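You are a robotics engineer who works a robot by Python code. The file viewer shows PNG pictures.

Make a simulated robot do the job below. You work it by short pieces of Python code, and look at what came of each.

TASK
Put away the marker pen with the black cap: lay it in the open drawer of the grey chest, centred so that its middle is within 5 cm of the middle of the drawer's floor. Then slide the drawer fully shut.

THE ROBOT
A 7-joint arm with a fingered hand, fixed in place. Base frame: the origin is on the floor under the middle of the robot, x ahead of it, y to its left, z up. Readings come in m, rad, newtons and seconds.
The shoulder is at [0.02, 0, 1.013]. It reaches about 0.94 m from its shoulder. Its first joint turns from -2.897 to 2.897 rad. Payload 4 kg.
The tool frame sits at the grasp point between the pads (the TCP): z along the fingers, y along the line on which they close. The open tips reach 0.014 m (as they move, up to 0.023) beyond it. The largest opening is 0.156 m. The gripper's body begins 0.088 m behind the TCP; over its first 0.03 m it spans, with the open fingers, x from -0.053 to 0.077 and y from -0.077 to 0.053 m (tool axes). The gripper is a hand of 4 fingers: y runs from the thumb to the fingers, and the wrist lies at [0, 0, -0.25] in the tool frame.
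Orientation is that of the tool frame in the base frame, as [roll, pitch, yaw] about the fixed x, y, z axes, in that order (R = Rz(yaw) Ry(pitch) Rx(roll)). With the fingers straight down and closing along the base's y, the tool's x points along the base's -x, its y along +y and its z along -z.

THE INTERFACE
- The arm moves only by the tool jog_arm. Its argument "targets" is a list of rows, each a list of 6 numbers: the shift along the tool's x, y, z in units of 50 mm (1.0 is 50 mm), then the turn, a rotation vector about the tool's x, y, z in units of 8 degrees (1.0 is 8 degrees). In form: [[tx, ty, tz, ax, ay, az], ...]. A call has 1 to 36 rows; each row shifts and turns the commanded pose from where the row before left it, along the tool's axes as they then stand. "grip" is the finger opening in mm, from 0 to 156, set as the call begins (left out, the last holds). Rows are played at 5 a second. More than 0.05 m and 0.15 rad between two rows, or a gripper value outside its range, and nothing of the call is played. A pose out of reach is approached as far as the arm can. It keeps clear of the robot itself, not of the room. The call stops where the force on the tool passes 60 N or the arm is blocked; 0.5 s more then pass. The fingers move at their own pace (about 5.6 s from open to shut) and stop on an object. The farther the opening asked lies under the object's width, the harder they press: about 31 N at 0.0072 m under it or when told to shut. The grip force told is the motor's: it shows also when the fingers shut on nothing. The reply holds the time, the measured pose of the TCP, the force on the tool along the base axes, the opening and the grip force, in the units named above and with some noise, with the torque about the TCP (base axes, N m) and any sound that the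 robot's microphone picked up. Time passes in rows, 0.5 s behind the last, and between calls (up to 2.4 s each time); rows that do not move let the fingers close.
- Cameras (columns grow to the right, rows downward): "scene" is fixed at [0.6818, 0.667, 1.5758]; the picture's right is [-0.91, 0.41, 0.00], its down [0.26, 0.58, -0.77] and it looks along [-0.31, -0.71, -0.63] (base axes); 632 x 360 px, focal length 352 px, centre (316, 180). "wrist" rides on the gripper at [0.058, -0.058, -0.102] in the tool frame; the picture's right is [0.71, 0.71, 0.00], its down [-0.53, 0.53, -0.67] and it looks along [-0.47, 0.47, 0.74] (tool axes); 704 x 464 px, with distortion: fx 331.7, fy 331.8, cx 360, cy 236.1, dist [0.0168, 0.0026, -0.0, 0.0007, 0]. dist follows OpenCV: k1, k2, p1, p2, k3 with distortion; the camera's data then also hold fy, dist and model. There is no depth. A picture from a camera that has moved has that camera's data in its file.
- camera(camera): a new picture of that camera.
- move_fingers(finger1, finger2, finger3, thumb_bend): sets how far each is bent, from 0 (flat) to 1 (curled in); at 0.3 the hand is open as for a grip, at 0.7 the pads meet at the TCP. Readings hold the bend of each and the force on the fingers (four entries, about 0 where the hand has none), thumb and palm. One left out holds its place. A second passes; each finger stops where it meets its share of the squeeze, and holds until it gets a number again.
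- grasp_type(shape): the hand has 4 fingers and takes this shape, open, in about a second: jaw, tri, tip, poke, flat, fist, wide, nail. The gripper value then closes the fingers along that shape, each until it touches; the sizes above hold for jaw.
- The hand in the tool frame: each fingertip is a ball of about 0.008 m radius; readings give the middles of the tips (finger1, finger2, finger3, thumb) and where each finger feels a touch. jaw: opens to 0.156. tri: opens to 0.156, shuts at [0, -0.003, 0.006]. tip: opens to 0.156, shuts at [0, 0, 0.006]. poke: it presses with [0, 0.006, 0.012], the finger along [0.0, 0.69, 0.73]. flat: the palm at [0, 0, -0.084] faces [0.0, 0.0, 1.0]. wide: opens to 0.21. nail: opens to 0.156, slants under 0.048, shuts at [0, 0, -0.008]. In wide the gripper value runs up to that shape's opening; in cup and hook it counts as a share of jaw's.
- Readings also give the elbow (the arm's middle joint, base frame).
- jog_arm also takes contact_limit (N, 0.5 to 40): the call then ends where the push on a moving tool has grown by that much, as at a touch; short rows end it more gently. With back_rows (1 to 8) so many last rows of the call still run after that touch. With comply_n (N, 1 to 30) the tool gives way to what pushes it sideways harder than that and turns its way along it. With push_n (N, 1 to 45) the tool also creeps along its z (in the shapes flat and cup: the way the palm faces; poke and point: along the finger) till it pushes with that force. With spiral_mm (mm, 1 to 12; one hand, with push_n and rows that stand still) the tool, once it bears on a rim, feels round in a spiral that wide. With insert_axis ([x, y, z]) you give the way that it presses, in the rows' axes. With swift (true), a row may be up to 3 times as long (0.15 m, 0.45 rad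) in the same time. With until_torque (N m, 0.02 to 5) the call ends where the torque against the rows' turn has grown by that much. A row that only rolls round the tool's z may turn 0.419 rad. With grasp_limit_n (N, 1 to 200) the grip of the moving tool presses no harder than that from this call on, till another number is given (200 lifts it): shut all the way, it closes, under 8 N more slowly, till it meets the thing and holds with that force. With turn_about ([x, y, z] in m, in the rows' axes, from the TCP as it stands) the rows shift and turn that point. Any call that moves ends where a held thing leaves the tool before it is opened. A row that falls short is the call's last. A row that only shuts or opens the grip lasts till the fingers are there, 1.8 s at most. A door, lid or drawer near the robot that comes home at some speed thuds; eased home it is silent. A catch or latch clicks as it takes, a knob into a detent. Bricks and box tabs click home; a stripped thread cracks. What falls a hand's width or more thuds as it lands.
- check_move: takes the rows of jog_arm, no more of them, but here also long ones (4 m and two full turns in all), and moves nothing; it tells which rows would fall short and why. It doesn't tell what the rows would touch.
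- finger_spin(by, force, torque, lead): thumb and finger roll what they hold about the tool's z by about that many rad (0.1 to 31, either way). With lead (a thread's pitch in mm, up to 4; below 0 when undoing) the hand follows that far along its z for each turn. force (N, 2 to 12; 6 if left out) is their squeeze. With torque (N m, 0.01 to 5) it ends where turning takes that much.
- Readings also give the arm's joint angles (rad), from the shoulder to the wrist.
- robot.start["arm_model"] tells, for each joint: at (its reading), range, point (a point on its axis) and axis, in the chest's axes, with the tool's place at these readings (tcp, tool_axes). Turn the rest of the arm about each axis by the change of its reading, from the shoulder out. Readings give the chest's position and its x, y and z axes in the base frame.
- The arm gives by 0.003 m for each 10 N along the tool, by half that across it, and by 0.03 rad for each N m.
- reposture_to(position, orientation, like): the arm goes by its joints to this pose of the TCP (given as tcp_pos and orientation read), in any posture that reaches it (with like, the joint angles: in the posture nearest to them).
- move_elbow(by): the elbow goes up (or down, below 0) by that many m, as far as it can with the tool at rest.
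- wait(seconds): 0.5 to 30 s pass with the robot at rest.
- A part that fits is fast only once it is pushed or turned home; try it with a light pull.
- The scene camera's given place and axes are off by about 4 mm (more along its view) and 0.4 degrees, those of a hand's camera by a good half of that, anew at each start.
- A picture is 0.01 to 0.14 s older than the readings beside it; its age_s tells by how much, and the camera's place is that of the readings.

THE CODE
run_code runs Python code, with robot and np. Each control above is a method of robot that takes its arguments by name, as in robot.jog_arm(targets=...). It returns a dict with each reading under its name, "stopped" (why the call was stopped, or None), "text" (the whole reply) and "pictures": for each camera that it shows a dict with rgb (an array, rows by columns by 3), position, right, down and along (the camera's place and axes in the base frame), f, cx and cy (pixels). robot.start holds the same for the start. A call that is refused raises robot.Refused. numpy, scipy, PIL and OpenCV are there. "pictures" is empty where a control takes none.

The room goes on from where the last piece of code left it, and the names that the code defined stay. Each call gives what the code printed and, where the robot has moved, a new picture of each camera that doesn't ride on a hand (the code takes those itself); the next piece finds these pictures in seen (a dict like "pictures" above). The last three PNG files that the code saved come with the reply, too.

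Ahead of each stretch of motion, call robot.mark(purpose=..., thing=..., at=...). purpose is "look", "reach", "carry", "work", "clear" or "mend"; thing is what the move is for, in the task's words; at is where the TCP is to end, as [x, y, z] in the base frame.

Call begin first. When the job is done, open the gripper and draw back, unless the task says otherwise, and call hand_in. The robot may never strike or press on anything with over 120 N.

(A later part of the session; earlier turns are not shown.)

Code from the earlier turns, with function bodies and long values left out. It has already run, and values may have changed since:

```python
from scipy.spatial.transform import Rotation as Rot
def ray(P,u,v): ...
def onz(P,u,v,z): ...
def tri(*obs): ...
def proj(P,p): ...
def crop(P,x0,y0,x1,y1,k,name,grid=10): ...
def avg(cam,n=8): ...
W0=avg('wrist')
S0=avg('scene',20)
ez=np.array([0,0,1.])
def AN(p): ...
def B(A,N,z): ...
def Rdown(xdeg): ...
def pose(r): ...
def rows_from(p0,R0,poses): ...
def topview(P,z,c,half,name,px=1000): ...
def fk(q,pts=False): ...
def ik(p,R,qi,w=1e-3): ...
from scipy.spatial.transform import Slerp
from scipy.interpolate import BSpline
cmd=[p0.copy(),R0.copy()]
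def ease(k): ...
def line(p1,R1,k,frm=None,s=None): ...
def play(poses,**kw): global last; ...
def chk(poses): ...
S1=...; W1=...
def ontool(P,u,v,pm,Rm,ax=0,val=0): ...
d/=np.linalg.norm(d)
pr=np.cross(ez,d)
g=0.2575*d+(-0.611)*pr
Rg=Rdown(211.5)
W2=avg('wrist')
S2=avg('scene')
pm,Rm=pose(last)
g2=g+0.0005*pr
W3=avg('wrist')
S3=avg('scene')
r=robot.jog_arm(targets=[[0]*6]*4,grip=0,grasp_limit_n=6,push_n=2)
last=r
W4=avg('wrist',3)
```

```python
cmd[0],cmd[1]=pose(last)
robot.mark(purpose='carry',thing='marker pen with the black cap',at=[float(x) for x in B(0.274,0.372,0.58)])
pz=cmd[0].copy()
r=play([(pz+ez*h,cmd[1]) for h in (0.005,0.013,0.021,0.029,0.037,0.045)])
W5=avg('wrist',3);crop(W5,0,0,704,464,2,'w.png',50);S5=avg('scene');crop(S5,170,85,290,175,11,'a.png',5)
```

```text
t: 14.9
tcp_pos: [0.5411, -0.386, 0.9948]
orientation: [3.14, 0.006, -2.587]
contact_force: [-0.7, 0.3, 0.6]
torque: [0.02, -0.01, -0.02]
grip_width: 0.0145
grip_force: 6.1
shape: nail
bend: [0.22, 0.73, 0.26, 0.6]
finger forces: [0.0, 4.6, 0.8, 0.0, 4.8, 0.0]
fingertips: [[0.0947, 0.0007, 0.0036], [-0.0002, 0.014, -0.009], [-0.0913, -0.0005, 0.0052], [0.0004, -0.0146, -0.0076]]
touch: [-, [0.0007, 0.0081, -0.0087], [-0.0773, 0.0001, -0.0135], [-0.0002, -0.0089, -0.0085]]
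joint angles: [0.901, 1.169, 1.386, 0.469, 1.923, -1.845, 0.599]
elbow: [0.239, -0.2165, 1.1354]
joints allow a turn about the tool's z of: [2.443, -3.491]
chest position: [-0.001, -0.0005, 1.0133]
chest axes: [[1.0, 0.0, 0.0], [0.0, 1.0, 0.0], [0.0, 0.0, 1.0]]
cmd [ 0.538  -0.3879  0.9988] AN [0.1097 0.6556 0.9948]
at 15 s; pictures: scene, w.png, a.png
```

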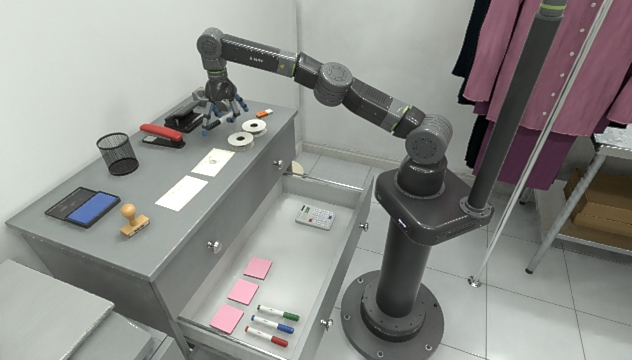

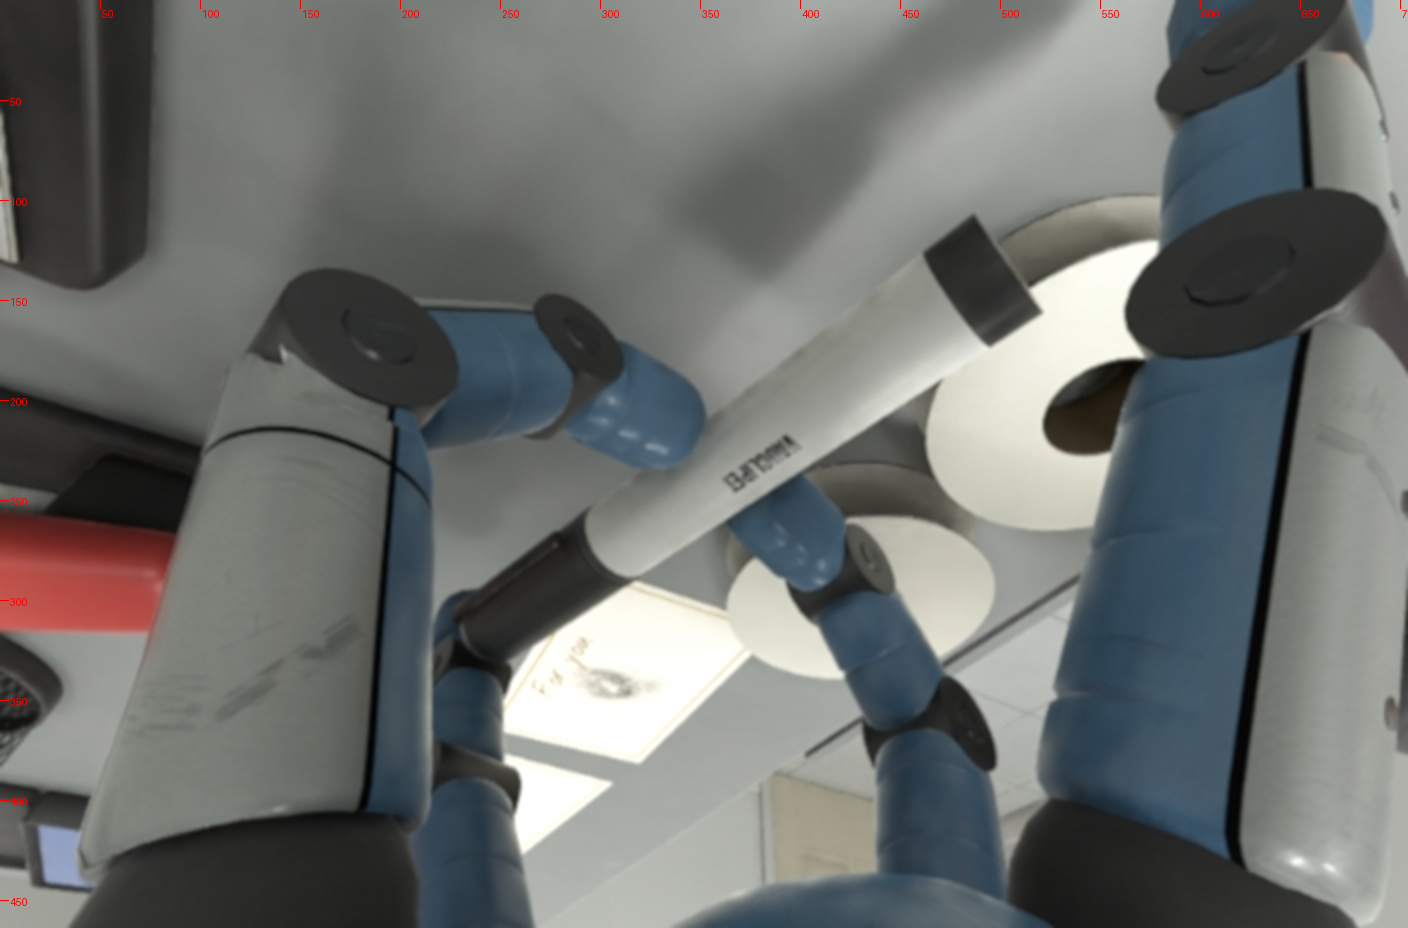

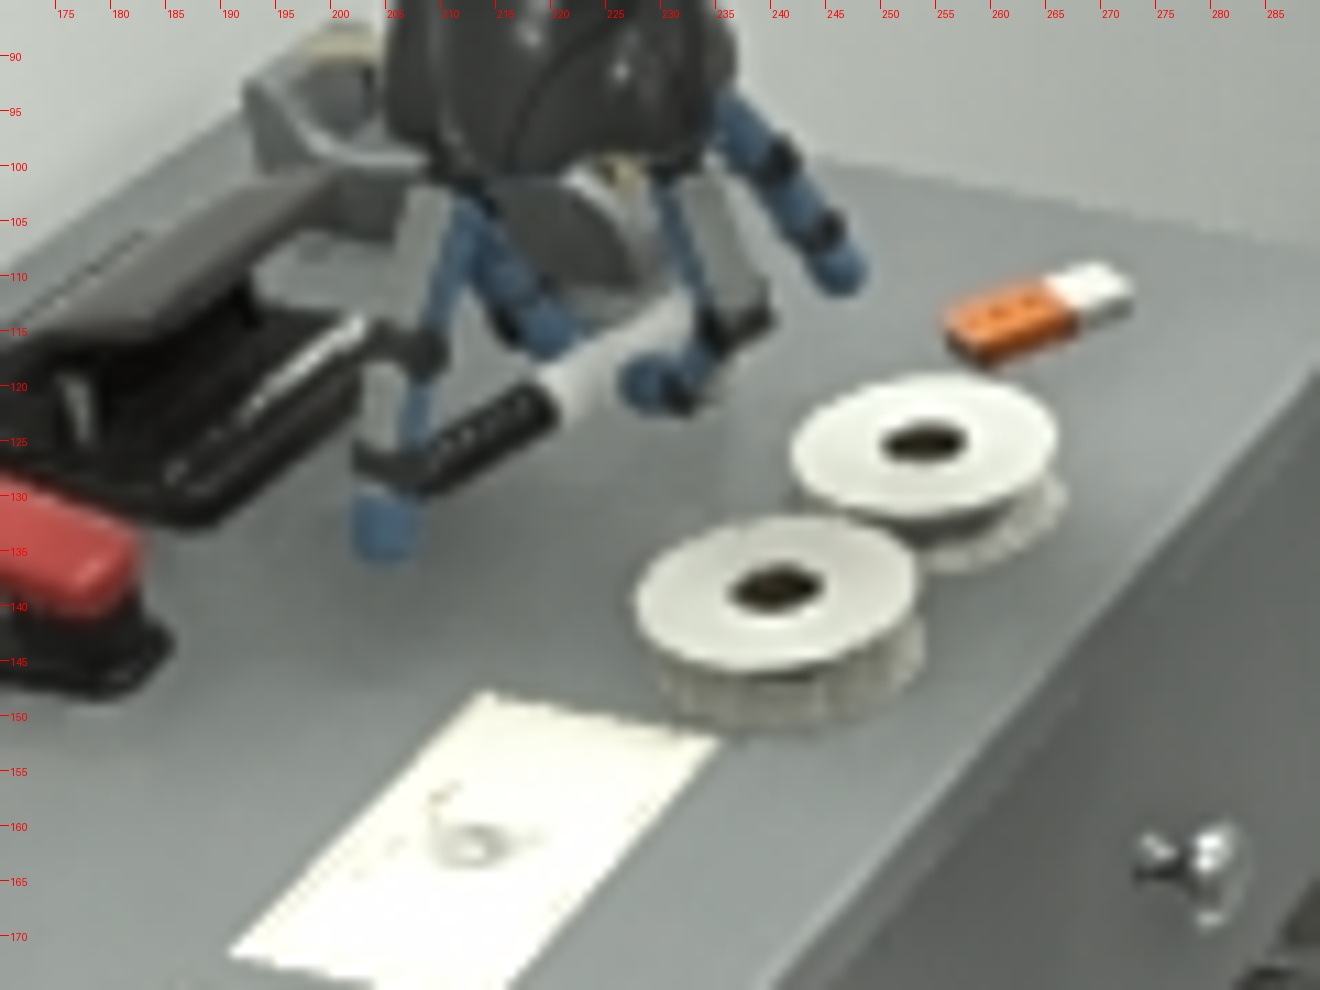

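```python
def spline(ctrl,k,s=None):
    c=np.array(ctrl);deg=min(2,len(c)-1)
    t=np.r_[[0]*deg,np.linspace(0,1,len(c)-deg+1),[1]*deg]
    P=BSpline(t,c,deg)(np.linspace(0,1,600));L=np.r_[0,np.cumsum(np.linalg.norm(np.diff(P,axis=0),axis=1))]
    s=ease(k) if s is None else s
    return np.column_stack([np.interp(s*L[-1],L,P[:,i]) for i in range(3)]),s
cmd[0],cmd[1]=pose(last)
P,s=spline([cmd[0],B(0.13,0.60,1.035),B(0.274,0.34,1.04),B(0.274,0.35,0.80)],22)
sl=Slerp([0,1],Rot.from_matrix([cmd[1],Rdown(135)]))
def sm(u): u=np.clip(u,0,1);return 0.5*u+0.5*(3*u*u-2*u**3)
path=[(p,sl(sm((u-0.03)/0.85)).as_matrix()) for p,u in zip(P,s)]
path2=line(B(0.274,0.372,0.60),Rdown(135),10,frm=path[-1])
q=np.array(last['joint angles'])
for p,R in path+path2:
    q,e=ik(p,R,q);print(AN(p),q,'elbow',AN(fk(q,True)[2][3]))
rw=np.array(rows_from(*cmd,path));print(np.linalg.norm(rw[:,:3],axis=1).max(),np.linalg.norm(rw[:,3:],axis=1).max())
chk(path+path2)
```

```text
[0.1138 0.6447 1.0019] [ 0.9638  1.1419  1.4125  0.5965  1.9505 -1.835   0.6667] elbow [-0.0026  0.3145  1.1431]
[0.1196 0.6309 1.0091] [ 1.0243  1.113   1.4385  0.7187  1.9803 -1.8255  0.7576] elbow [-0.0195  0.3088  1.1525]
[0.127  0.6145 1.0159] [ 1.0806  1.0835  1.4648  0.8366  2.0128 -1.8143  0.8629] elbow [-0.0346  0.302   1.162 ]
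[0.1359 0.5957 1.0219] [ 1.1327  1.0532  1.491   0.9503  2.048  -1.8006  0.9804] elbow [-0.0477  0.2943  1.1716]
[0.1462 0.5749 1.027 ] [ 1.1803  1.0218  1.5165  1.0593  2.086  -1.7838  1.1103] elbow [-0.0587  0.2858  1.1812]
[0.1576 0.5524 1.031 ] [ 1.2229  0.9887  1.541   1.163   2.1265 -1.7633  1.2515] elbow [-0.0676  0.2769  1.1911]
[0.1701 0.5287 1.0341] [ 1.2604  0.9532  1.564   1.2608  2.1697 -1.7391  1.4025] elbow [-0.0742  0.2674  1.2014]
[0.1834 0.5039 1.0361] [ 1.2927  0.9149  1.5856  1.3522  2.2151 -1.7111  1.561 ] elbow [-0.0785  0.2575  1.2121]
[0.1974 0.4783 1.0373] [ 1.3197  0.8735  1.6059  1.4369  2.2627 -1.6798  1.7238] elbow [-0.0804  0.2472  1.2232]
[0.2118 0.4524 1.0366] [ 1.3421  0.83    1.6246  1.5168  2.3109 -1.6437  1.8884] elbow [-0.0805  0.2367  1.2343]
[0.2261 0.4269 1.0302] [ 1.3606  0.789   1.638   1.5994  2.355  -1.5955  2.0526] elbow [-0.0794  0.2268  1.2442]
[0.2392 0.4037 1.0165] [ 1.3721  0.7539  1.6404  1.6831  2.3895 -1.5341  2.2106] elbow [-0.0772  0.2188  1.2522]
[0.25   0.3851 0.9962] [ 1.3727  0.7272  1.6263  1.7625  2.4106 -1.4627  2.3559] elbow [-0.0739  0.2137  1.2577]
[0.2581 0.3714 0.9718] [ 1.3607  0.7094  1.5948  1.8322  2.4178 -1.3875  2.4851] elbow [-0.0696  0.2118  1.2607]
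[0.2639 0.3622 0.9458] [ 1.3369  0.7004  1.5494  1.8899  2.4126 -1.3142  2.5978] elbow [-0.0644  0.2129  1.2615]
[0.2678 0.3562 0.9198] [ 1.3046  0.6999  1.4951  1.9359  2.397  -1.246   2.6949] elbow [-0.0587  0.2166  1.2603]
[0.2704 0.3525 0.8947] [ 1.2673  0.7072  1.4368  1.9713  2.3731 -1.1848  2.7769] elbow [-0.0529  0.2221  1.2573]
[0.2721 0.3504 0.8711] [ 1.229   0.721   1.3788  1.9974  2.3435 -1.1313  2.8444] elbow [-0.0473  0.2288  1.2529]
[0.2731 0.3495 0.8495] [ 1.1939  0.7426  1.3273  2.0158  2.3071 -1.088   2.8813] elbow [-0.0427  0.2367  1.2469]
[0.2737 0.3493 0.8302] [ 1.163   0.7662  1.2814  2.0279  2.2704 -1.0523  2.9044] elbow [-0.0387  0.2443  1.2403]
[0.2739 0.3495 0.8136] [ 1.1365  0.7881  1.2413  2.035   2.2374 -1.0229  2.9238] elbow [-0.035   0.251   1.2341]
[0.274 0.35  0.8  ] [ 1.115   0.8072  1.2082  2.0388  2.2097 -0.9996  2.9394] elbow [-0.0319  0.2566  1.2287]
[0.274  0.3514 0.7872] [ 1.0947  0.8271  1.1763  2.0381  2.183  -0.9794  2.9521] elbow [-0.0289  0.2621  1.223 ]
[0.274  0.3533 0.7696] [ 1.0673  0.8555  1.1332  2.0348  2.146  -0.9525  2.9696] elbow [-0.0247  0.2696  1.2147]
[0.274  0.3557 0.7484] [ 1.0352  0.8914  1.0826  2.0274  2.1014 -0.9216  2.9904] elbow [-0.0193  0.2784  1.204 ]
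[0.274  0.3583 0.7248] [ 0.9878  0.9163  1.0099  2.0145  2.0728 -0.8731  3.002 ] elbow [-0.0092  0.2854  1.1956]
[0.274 0.361 0.7  ] [ 0.9224  0.9295  0.9152  1.9958  2.0668 -0.8069  3.002 ] elbow [0.006  0.2901 1.1896]
[0.274  0.3637 0.6752] [ 0.8566  0.95    0.8237  1.9719  2.0627 -0.7437  3.002 ] elbow [0.0216 0.295  1.1819]
[0.274  0.3663 0.6516] [ 0.7959  0.9768  0.742   1.9444  2.0602 -0.6873  3.002 ] elbow [0.0364 0.2996 1.1725]
[0.274  0.3687 0.6304] [ 0.745   1.0068  0.6748  1.9158  2.0584 -0.6405  3.002 ] elbow [0.0492 0.3037 1.1625]
[0.274  0.3706 0.6128] [ 0.7061  1.0359  0.6242  1.8892  2.0569 -0.6049  3.002 ] elbow [0.0593 0.307  1.153 ]
[0.274 0.372 0.6  ] [ 0.6801  1.0593  0.5908  1.8682  2.0555 -0.581   3.002 ] elbow [0.0663 0.3094 1.1454]
0.5988403068070501 0.7991219395989084
every row is in reach
fingertips at the last pose, as now bent (base frame): [[0.388, -0.004, 0.597], [0.464, -0.061, 0.609], [0.518, -0.136, 0.595], [0.444, -0.082, 0.608]]
at 15 s; pictures: scene
```

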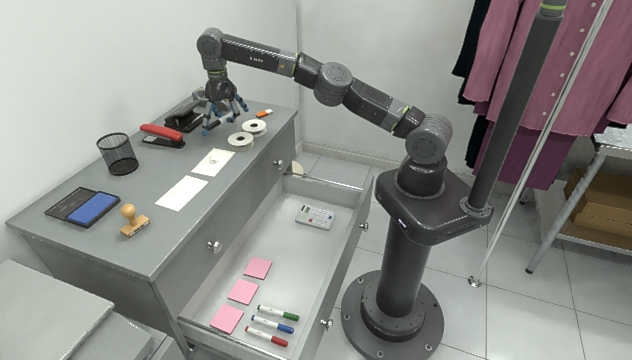

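```python
Rp=Rdown(315)
P,s=spline([cmd[0],B(0.13,0.60,1.04),B(0.274,0.34,1.05),B(0.274,0.345,0.80),B(0.274,0.38,0.635)],30)
sl=Slerp([0,1],Rot.from_matrix([cmd[1],Rp]))
path=[(p,sl(sm((u-0.05)/0.75)).as_matrix()) for p,u in zip(P,s)]
q=np.array(last['joint angles']);ok=True
for i,(p,R) in enumerate(path):
    q,e=ik(p,R,q);el=AN(fk(q,True)[2][3])
    ok&=(el[1]<0.40 or el[2]>1.08)
    if i%3==2: print(AN(p),q,'elbow',el,'f1',AN(p+R@[0.105,0,0.014]))
if ok and chk(path):
    robot.mark(purpose='carry',thing='marker pen with the black cap',at=[float(x) for x in B(0.274,0.387,0.576)])
    r=play(path)
    W6=avg('wrist',3);crop(W6,0,0,704,464,2,'w.png',50);S6=avg('scene');crop(S6,150,100,420,360,4,'a.png',20)
```

```text
[0.1254 0.618  1.0172] [ 1.0647  1.0895  1.4643  0.8028  2.0009 -1.8244  0.7675] elbow [-0.0303  0.3036  1.1603] f1 [0.0228 0.5958 1.0026]
[0.1524 0.5626 1.0345] [ 1.1982  1.0234  1.5684  1.1016  2.0744 -1.803   0.8124] elbow [-0.0632  0.2838  1.1825] f1 [0.0477 0.556  1.0199]
[0.1883 0.4949 1.0436] [ 1.2879  0.9868  1.6953  1.3636  2.134  -1.7839  0.7734] elbow [-0.083   0.2678  1.1964] f1 [0.0853 0.5145 1.0291]
[0.2298 0.4199 1.0411] [ 1.3125  0.9897  1.8204  1.59    2.1725 -1.7651  0.6762] elbow [-0.089   0.2632  1.1995] f1 [0.1389 0.4724 1.0267]
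[0.266  0.3556 0.9939] [ 1.2793  1.0604  1.8576  1.8208  2.1408 -1.6874  0.5437] elbow [-0.0866  0.2767  1.1813] f1 [0.2002 0.4374 0.9797]
[0.274  0.3431 0.9062] [ 1.2566  1.1917  1.7487  1.9766  1.9886 -1.5748  0.3068] elbow [-0.0894  0.2982  1.1397] f1 [0.2393 0.4421 0.892 ]
[0.274  0.3495 0.8204] [ 1.2372  1.3061  1.588   2.032   1.8165 -1.4688  0.0841] elbow [-0.0894  0.313   1.0989] f1 [0.2651 0.4541 0.8064]
[0.274  0.3598 0.7439] [ 1.2067  1.3974  1.4277  2.0149  1.6684 -1.3684  0.0005] elbow [-0.0837  0.3228  1.064 ] f1 [0.274  0.4648 0.7299]
[0.274  0.3708 0.6807] [ 1.1721  1.4772  1.3023  1.955   1.5579 -1.2871 -0.0132] elbow [-0.0751  0.3288  1.0336] f1 [0.274  0.4758 0.6667]
[0.274 0.38  0.635] [ 1.1428  1.5406  1.2219  1.8867  1.4885 -1.23   -0.0325] elbow [-0.067   0.3317  1.0101] f1 [0.274 0.485 0.621]
every row is in reach
fingertips at the last pose, as now bent (base frame): [[0.527, -0.144, 0.632], [0.45, -0.087, 0.644], [0.396, -0.012, 0.63], [0.471, -0.066, 0.643]]
t: 21.3
tcp_pos: [0.4592, -0.0776, 0.6345]
orientation: [3.138, 0.004, -0.789]
contact_force: [-0.2, 0.4, -1.1]
torque: [0.01, -0.03, 0.02]
grip_width: 0.0134
grip_force: 6.5
shape: nail
bend: [0.27, 0.72, 0.27, 0.6]
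finger forces: [0.0, 4.3, 0.3, 0.0, 4.3, 0.0]
fingertips: [[0.09, 0.0002, 0.0058], [0.0, 0.0142, -0.0081], [-0.0903, -0.0005, 0.0045], [-0.0006, -0.0142, -0.0081]]
touch: [-, [-0.0006, 0.0078, -0.0076], [-0.0767, 0.0002, -0.0146], [0.0006, -0.009, -0.0076]]
joint angles: [1.148, 1.536, 1.218, 1.89, 1.492, -1.229, -0.033]
elbow: [0.1868, -0.2833, 1.0113]
joints allow a turn about the tool's z of: [2.967, -2.967]
chest position: [-0.001, -0.0005, 1.0133]
chest axes: [[1.0, 0.0, 0.0], [0.0, 1.0, 0.0], [0.0, 0.0, 1.0]]
cmd [ 0.4624 -0.075   0.635 ] AN [0.2698 0.3796 0.6345]
at 21 s; pictures: scene, w.png, a.png
```

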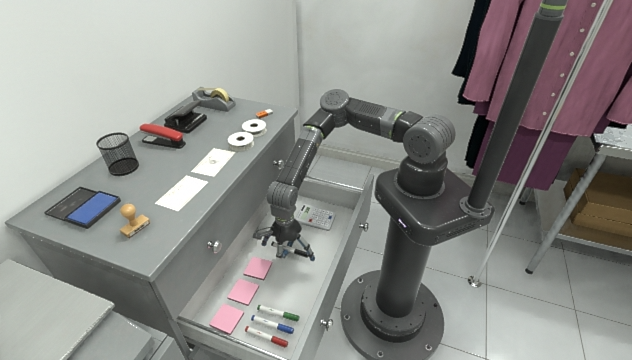

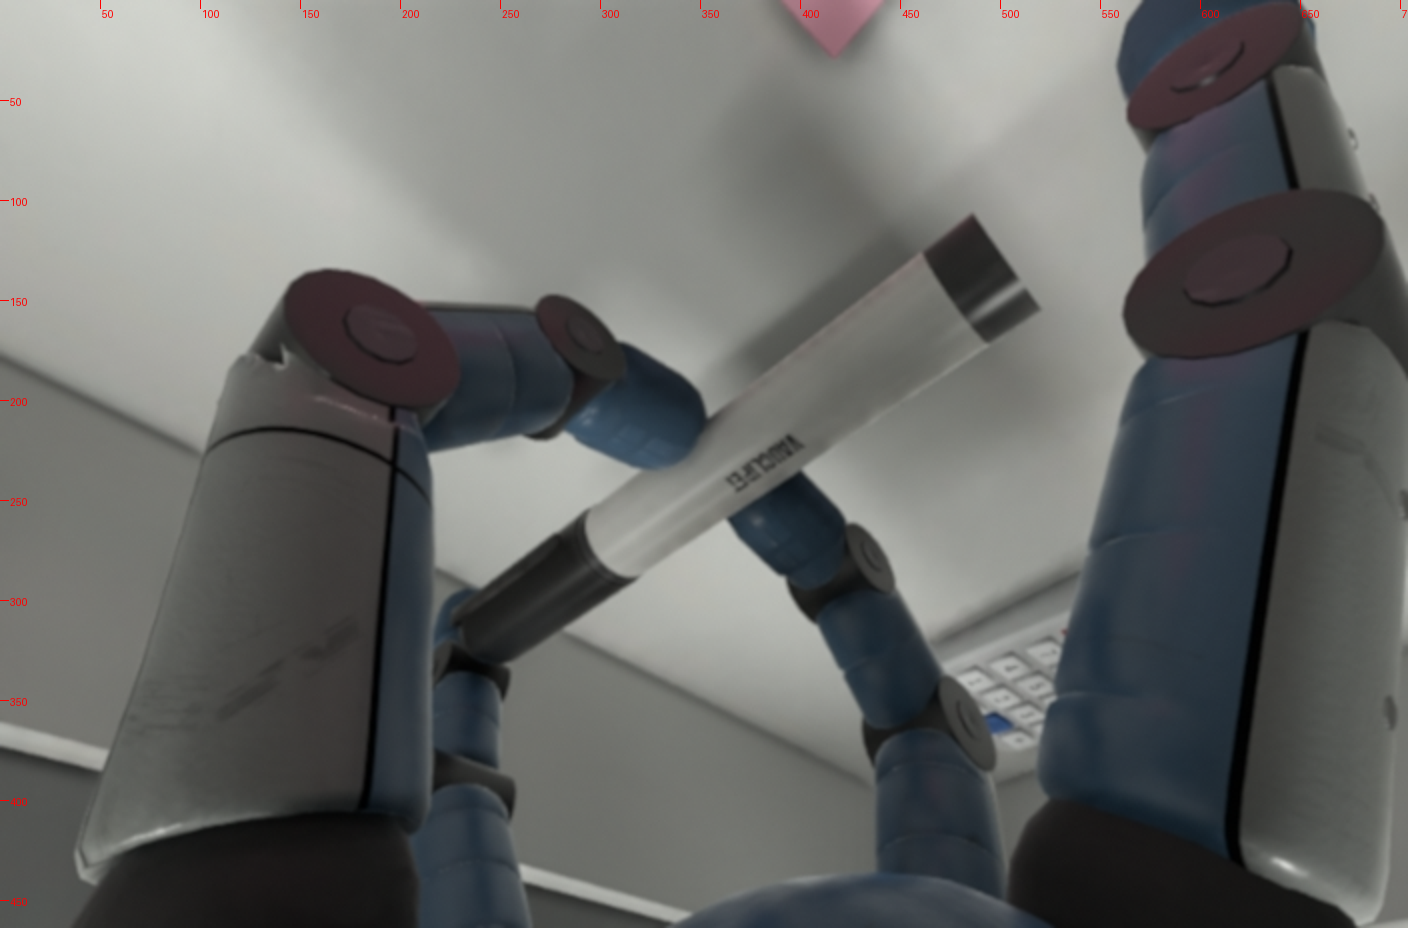

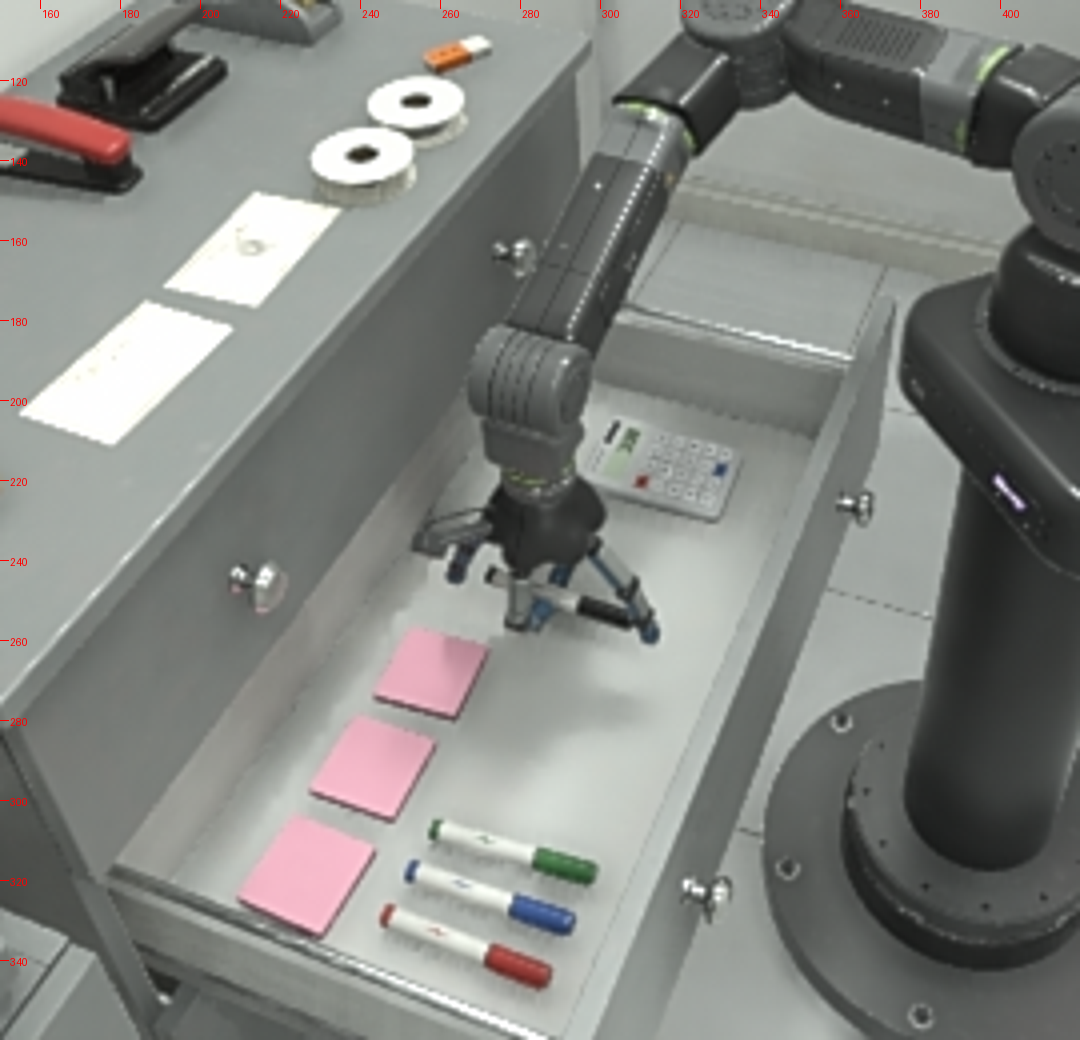

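```python
p,e=tri((S0,272.3,262.3),(W6,834/2,55/2));print('pink',AN(p),e)
p,e=tri((S1,330,217.3),(W6,997/2,722/2));print('blue key',AN(p),e)
for zf in (0.568,0.573,0.578):
    print(zf,'front wall foot',[AN(onz(W6,u/2,v/2,zf))[:2] for u,v in [(0,355),(200,455),(570,636),(870,786)]],'far wall',[AN(onz(W6,u/2,v/2,zf))[:2] for u,v in [(985,788),(1035,769)]])
    print('   back',AN(onz(S0,282.5,192,zf))[:2],AN(onz(S0,192.5,320,zf))[:2],'far',AN(onz(S0,354,209.5,zf))[:2],'near',AN(onz(W0,200,91.7,zf))[:2])
for z in (0.70,0.72,0.73,0.74):
    print(z,'front ends',AN(onz(S1,374,175.5,z)),AN(onz(W0,292,156,z)))
print('knob',AN(np.array([0.4452,0.2219,0.646])),AN(onz(S1,366,227,0.646)))
```

```text
pink [0.2886 0.4331 0.5665] [0.0015, 0.0015]
blue key [0.0136 0.3135 0.5743] [0.0003, 0.0003]
0.568 front wall foot [array([0.4009, 0.2181]), array([0.3488, 0.2167]), array([0.2011, 0.217 ]), array([-0.015 ,  0.2166])] far wall [array([-0.0642,  0.2629]), array([-0.0612,  0.2959])]
   back [-0.063   0.5582] [0.5689 0.5611] far [-0.0701  0.2387] near [0.6126 0.3742]
0.573 front wall foot [array([0.3987, 0.2247]), array([0.3482, 0.2234]), array([0.205 , 0.2236]), array([-0.0046,  0.2233])] far wall [array([-0.0523,  0.2682]), array([-0.0495,  0.3002])]
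   back [-0.058   0.5554] [0.5708 0.5584] far [-0.065   0.2376] near [0.6109 0.3719]
0.578 front wall foot [array([0.3965, 0.2314]), array([0.3476, 0.23  ]), array([0.2088, 0.2303]), array([0.0057, 0.2299])] far wall [array([-0.0405,  0.2735]), array([-0.0377,  0.3045])]
   back [-0.0529  0.5527] [0.5728 0.5556] far [-0.0599  0.2365] near [0.6092 0.3695]
0.7 front ends [-0.151   0.1892  0.7   ] [0.6735 0.1907 0.7   ]
0.72 front ends [-0.1258  0.1851  0.72  ] [0.6627 0.1862 0.72  ]
0.73 front ends [-0.1132  0.1831  0.73  ] [0.6572 0.1839 0.73  ]
0.74 front ends [-0.1006  0.181   0.74  ] [0.6518 0.1816 0.74  ]
knob [0.4717 0.1579 0.646 ] [0.08   0.1557 0.646 ]
at 21 s; pictures: none, as the robot has not moved
```

```python
cmd[0],cmd[1]=pose(last)
robot.mark(purpose='carry',thing='marker pen with the black cap',at=[float(x) for x in B(0.272,0.392,0.562)])
print('pink corners',[AN(onz(S0,u,v,0.5665))[:2] for u,v in [(272.3,262.3),(252.5,256.5),(263.8,279.3),(243.3,273.8)]])
```

```text
pink corners [array([0.2874, 0.4322]), array([0.29  , 0.5096]), array([0.3607, 0.4273]), array([0.3662, 0.5028])]
at 21 s; pictures: none, as the robot has not moved
```

```python
robot.mark(purpose='carry',thing='marker pen with the black cap',at=[float(x) for x in B(0.263,0.389,0.562)])
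r=play(line(B(0.263,0.389,0.586),Rp,5))
if abs(r['contact_force'][2])<3:
    r=robot.move_fingers(finger1=0.02,finger3=0.02);last=r;print(r['text'])
W7=avg('wrist',3);crop(W7,0,0,704,464,2,'w.png',50)
```

```text
t: 22.9
tcp_pos: [0.4627, -0.0902, 0.587]
orientation: [3.141, -0.006, -0.79]
contact_force: [-1.0, 0.4, -0.1]
torque: [-0.02, 0.04, -0.04]
grip_width: 0.0134
grip_force: 5.6
shape: nail
bend: [0.27, 0.72, 0.27, 0.6]
finger forces: [0.1, 4.3, 0.4, 0.0, 4.3, 0.0]
fingertips: [[0.09, 0.0002, 0.0058], [0.0, 0.0142, -0.0081], [-0.0903, -0.0005, 0.0045], [-0.0006, -0.0142, -0.0081]]
touch: [-, [-0.0001, 0.0082, -0.0077], [-0.0772, 0.0003, -0.0148], [0.0006, -0.0092, -0.0075]]
joint angles: [1.134, 1.604, 1.138, 1.817, 1.419, -1.162, -0.058]
elbow: [0.1886, -0.2799, 0.9873]
joints allow a turn about the tool's z of: [3.142, -2.967]
chest position: [-0.001, -0.0005, 1.0133]
chest axes: [[1.0, 0.0, 0.0], [0.0, 1.0, 0.0], [0.0, 0.0, 1.0]]
cmd [ 0.461  -0.0891  0.586 ] AN [0.2634 0.391  0.587 ]
t: 23.8
tcp_pos: [0.4628, -0.0902, 0.587]
orientation: [3.141, -0.006, -0.79]
contact_force: [0.5, 0.1, -0.9]
mean force: [-0.01, -0.14, -0.38]
torque: [-0.01, 0.01, 0.02]
grip_width: 0.0842
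grip_force: 4.7
shape: fingers
bend: [0.2, 0.73, 0.19, 0.6]
finger forces: [0.0, 4.9, 0.0, 0.1, 4.9, 0.0]
fingertips: [[0.0986, 0.0002, 0.0011], [0.0, 0.0142, -0.0081], [-0.1003, -0.0002, 0.0007], [-0.0006, -0.0142, -0.0081]]
touch: [-, [0.0, 0.0085, -0.0072], -, [-0.0002, -0.0085, -0.0078]]
joint angles: [1.134, 1.604, 1.138, 1.817, 1.419, -1.162, -0.058]
elbow: [0.1886, -0.2799, 0.9873]
chest position: [-0.001, -0.0005, 1.0133]
chest axes: [[1.0, 0.0, 0.0], [0.0, 1.0, 0.0], [0.0, 0.0, 1.0]]
at 24 s; pictures: scene, w.png
```

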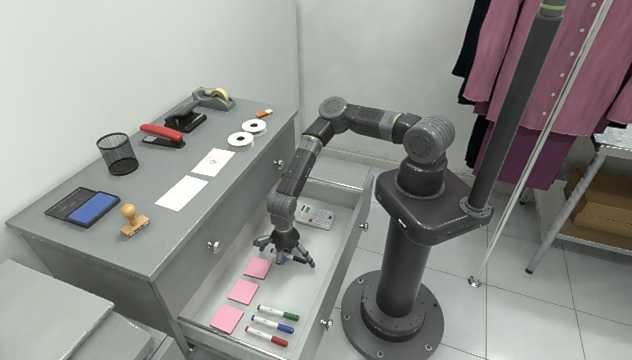

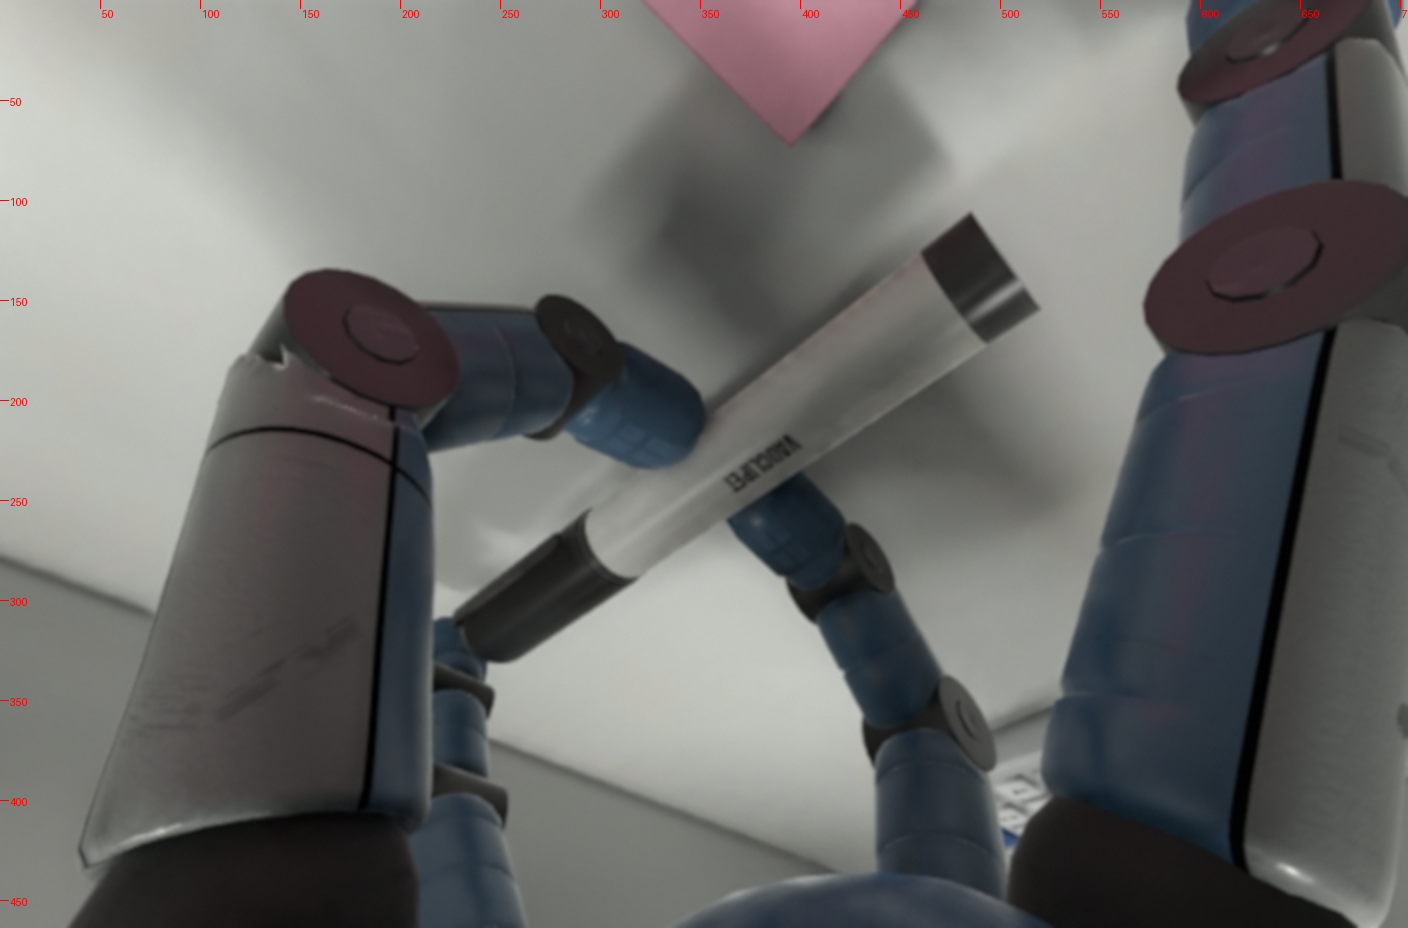

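```python
print(AN(tri((W7,791/2,144/2),(W6,834/2,55/2),(S0,272.3,262.3))[0]))
zs=[0.581,0.577,0.573,0.570,0.568,0.566,0.564,0.562,0.560,0.558,0.556,0.554,0.552]
r=play([(B(0.263,0.389,z),Rp) for z in zs],contact_limit=2)
W8=avg('wrist',3);crop(W8,0,0,704,464,2,'w.png',50)
```

```text
[0.2882 0.4335 0.5655]
t: 25.8
tcp_pos: [0.4632, -0.0895, 0.5692]
orientation: [3.139, -0.006, -0.79]
contact_force: [0.5, -0.1, 0.1]
torque: [0.04, -0.02, -0.02]
grip_width: 0.0911
grip_force: 4.5
shape: fingers
bend: [0.14, 0.73, 0.14, 0.6]
finger forces: [0.0, 4.8, 0.0, 0.0, 4.9, 0.0]
fingertips: [[0.1052, -0.0005, -0.0041], [0.0, 0.0142, -0.0081], [-0.105, 0.0001, -0.0032], [-0.0006, -0.0142, -0.0081]]
touch: [-, [0.0004, 0.0083, -0.0065], -, [-0.0002, -0.0095, -0.0078]]
joint angles: [1.117, 1.625, 1.108, 1.791, 1.398, -1.134, -0.054]
elbow: [0.1922, -0.2741, 0.9766]
joints allow a turn about the tool's z of: [3.142, -2.967]
chest position: [-0.001, -0.0005, 1.0133]
chest axes: [[1.0, 0.0, 0.0], [0.0, 1.0, 0.0], [0.0, 0.0, 1.0]]
stopped in row 7: the force on the tool changed by as much as was asked; the commanded pose now lies on the row's line, as far along as the tool got
cmd [ 0.4632 -0.0895  0.5692] AN [0.2642 0.3908 0.5692]
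at 26 s; pictures: scene, w.png
```

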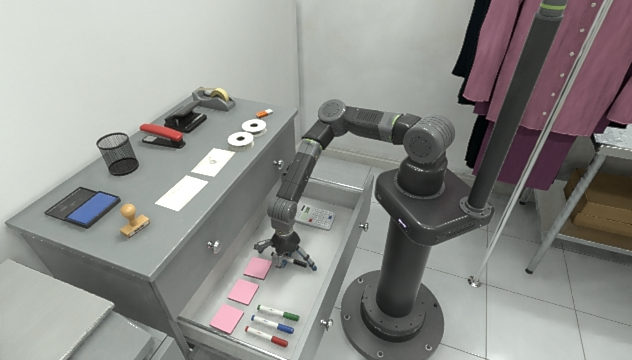

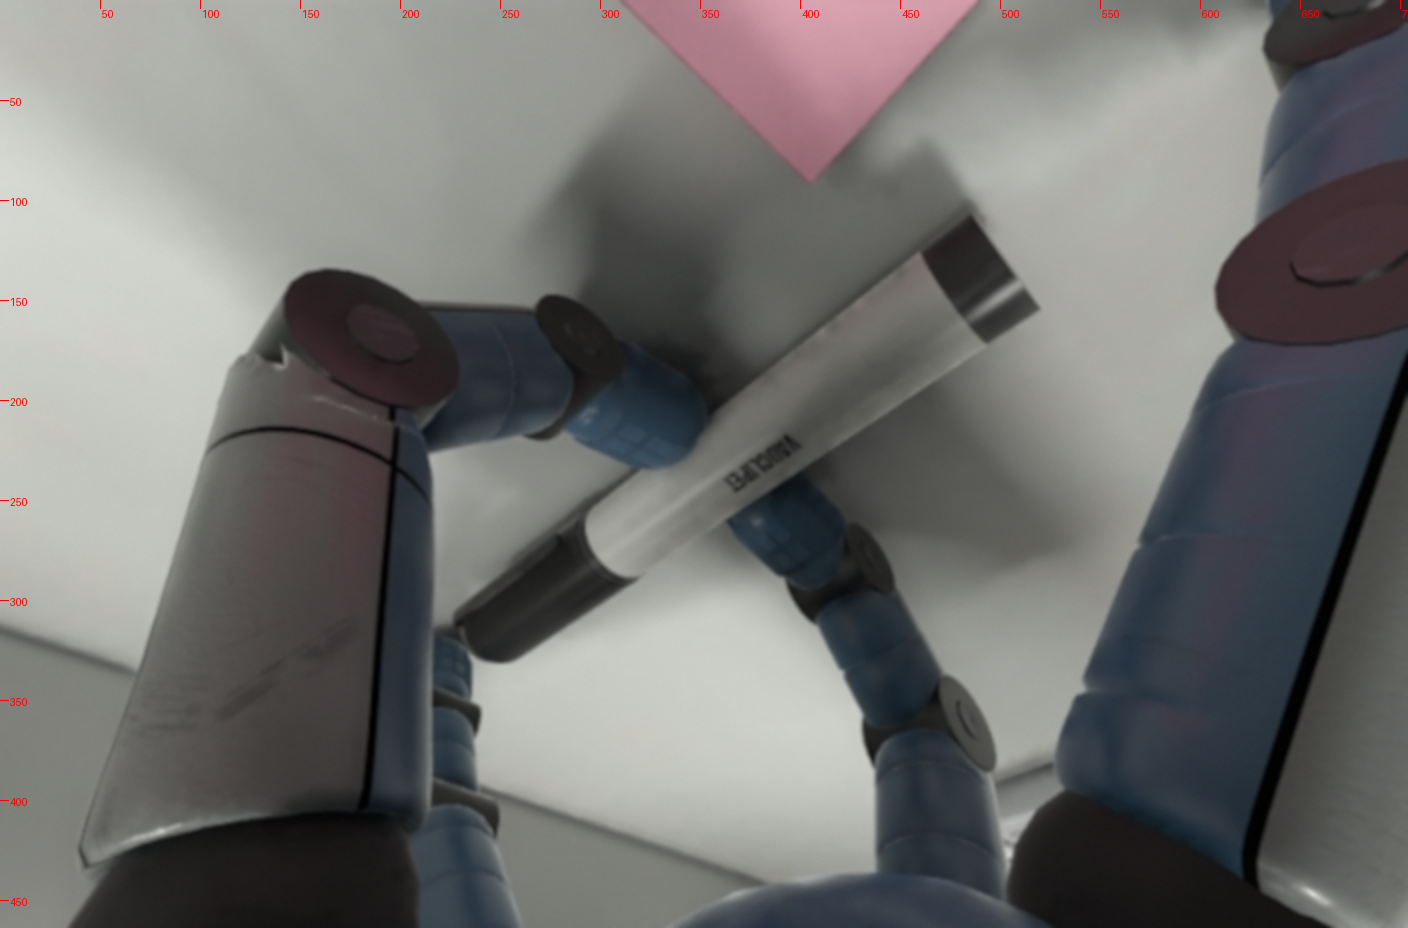

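```python
c=robot.camera(camera='wrist');print(c['text'])
if 'bend' not in c or c['bend'][0]>0.08:
    r=robot.move_fingers(finger1=0.0,finger3=0.0);print(r['bend'],r['fingertips'],r['finger forces'])
pz=cmd[0].copy()
r=play([(pz-ez*h,cmd[1]) for h in np.arange(1,11)*0.0015],contact_limit=2)
W8=avg('wrist',3);crop(W8,0,0,704,464,2,'w.png',50)
```

```text
taken
[0.05, 0.73, 0.03, 0.6] [[0.1138, 0.0, -0.0114], [0.0, 0.0142, -0.0081], [-0.1149, -0.0004, -0.0114], [-0.0006, -0.0142, -0.0081]] [0.1, 4.9, 0.0, 0.0, 4.9, 0.0]
t: 28.6
tcp_pos: [0.4608, -0.0886, 0.562]
orientation: [3.141, -0.006, -0.79]
contact_force: [-0.1, -0.8, 0.1]
torque: [0.01, -0.02, 0.02]
grip_width: 0.1011
grip_force: 5.8
shape: fingers
bend: [0.01, 0.73, 0.0, 0.6]
finger forces: [0.0, 5.8, 0.1, 0.0, 6.1, 0.1]
fingertips: [[0.1146, 0.0004, -0.0111], [-0.0007, 0.0139, -0.0094], [-0.1153, 0.0, -0.0129], [0.0004, -0.0141, -0.0087]]
touch: [-, [0.0, 0.009, -0.0082], -, [0.0001, -0.0087, -0.008]]
joint angles: [1.114, 1.632, 1.094, 1.785, 1.391, -1.122, -0.052]
elbow: [0.1941, -0.2757, 0.9779]
joints allow a turn about the tool's z of: [3.142, -2.967]
chest position: [-0.001, -0.0005, 1.0133]
chest axes: [[1.0, 0.0, 0.0], [0.0, 1.0, 0.0], [0.0, 0.0, 1.0]]
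stopped in row 7: the force on the tool changed by as much as was asked; the commanded pose now lies on the row's line, as far along as the tool got
cmd [ 0.4608 -0.0886  0.562 ] AN [0.2632 0.3885 0.562 ]
at 29 s; pictures: scene, w.png
```

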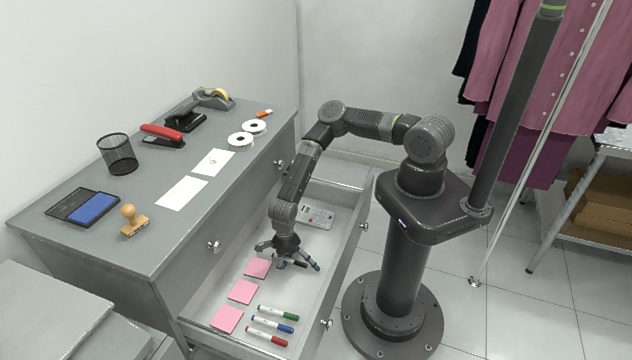

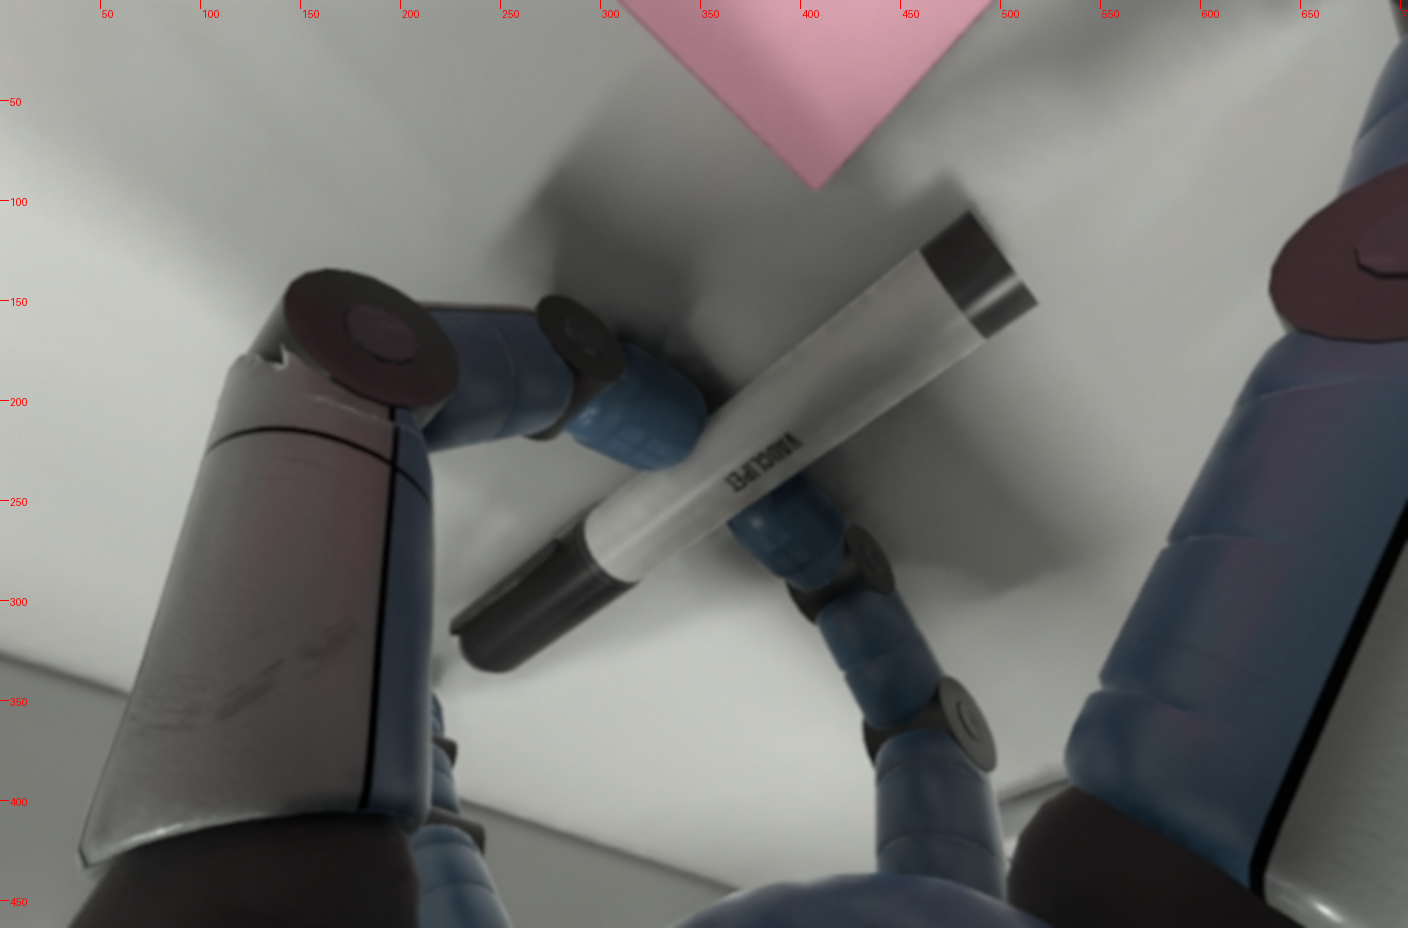

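```python
robot.mark(purpose='clear',thing='marker pen with the black cap',at=[float(x) for x in B(0.263,0.38,0.63)])
r=robot.jog_arm(targets=[[0]*6],grip=32);last=r;print(r['text'])
W9=avg('wrist',3);crop(W9,0,0,704,464,2,'w.png',50)
```

```text
t: 30.3
tcp_pos: [0.4624, -0.0886, 0.5633]
orientation: [3.141, -0.006, -0.79]
contact_force: [-0.9, -0.3, 1.7]
mean force: [0.1, -0.07, 1.27]
torque: [0.01, -0.02, 0.01]
grip_width: 0.0325
grip_force: 0.1
shape: nail
bend: [0.02, 0.67, 0.0, 0.55]
finger forces: [0.1, 0.9, 0.0, 0.0, 1.0, 0.0]
fingertips: [[0.1146, 0.0004, -0.0111], [0.0, 0.0239, -0.0074], [-0.1143, 0.0002, -0.0116], [-0.0003, -0.0238, -0.0079]]
touch: [-, [-0.0008, 0.0226, 0.0006], -, [0.0001, -0.0239, 0.0001]]
joint angles: [1.114, 1.63, 1.096, 1.785, 1.391, -1.122, -0.052]
elbow: [0.1941, -0.2757, 0.9779]
joints allow a turn about the tool's z of: [3.142, -2.967]
chest position: [-0.001, -0.0005, 1.0133]
chest axes: [[1.0, 0.0, 0.0], [0.0, 1.0, 0.0], [0.0, 0.0, 1.0]]
at 30 s; pictures: scene, w.png
```

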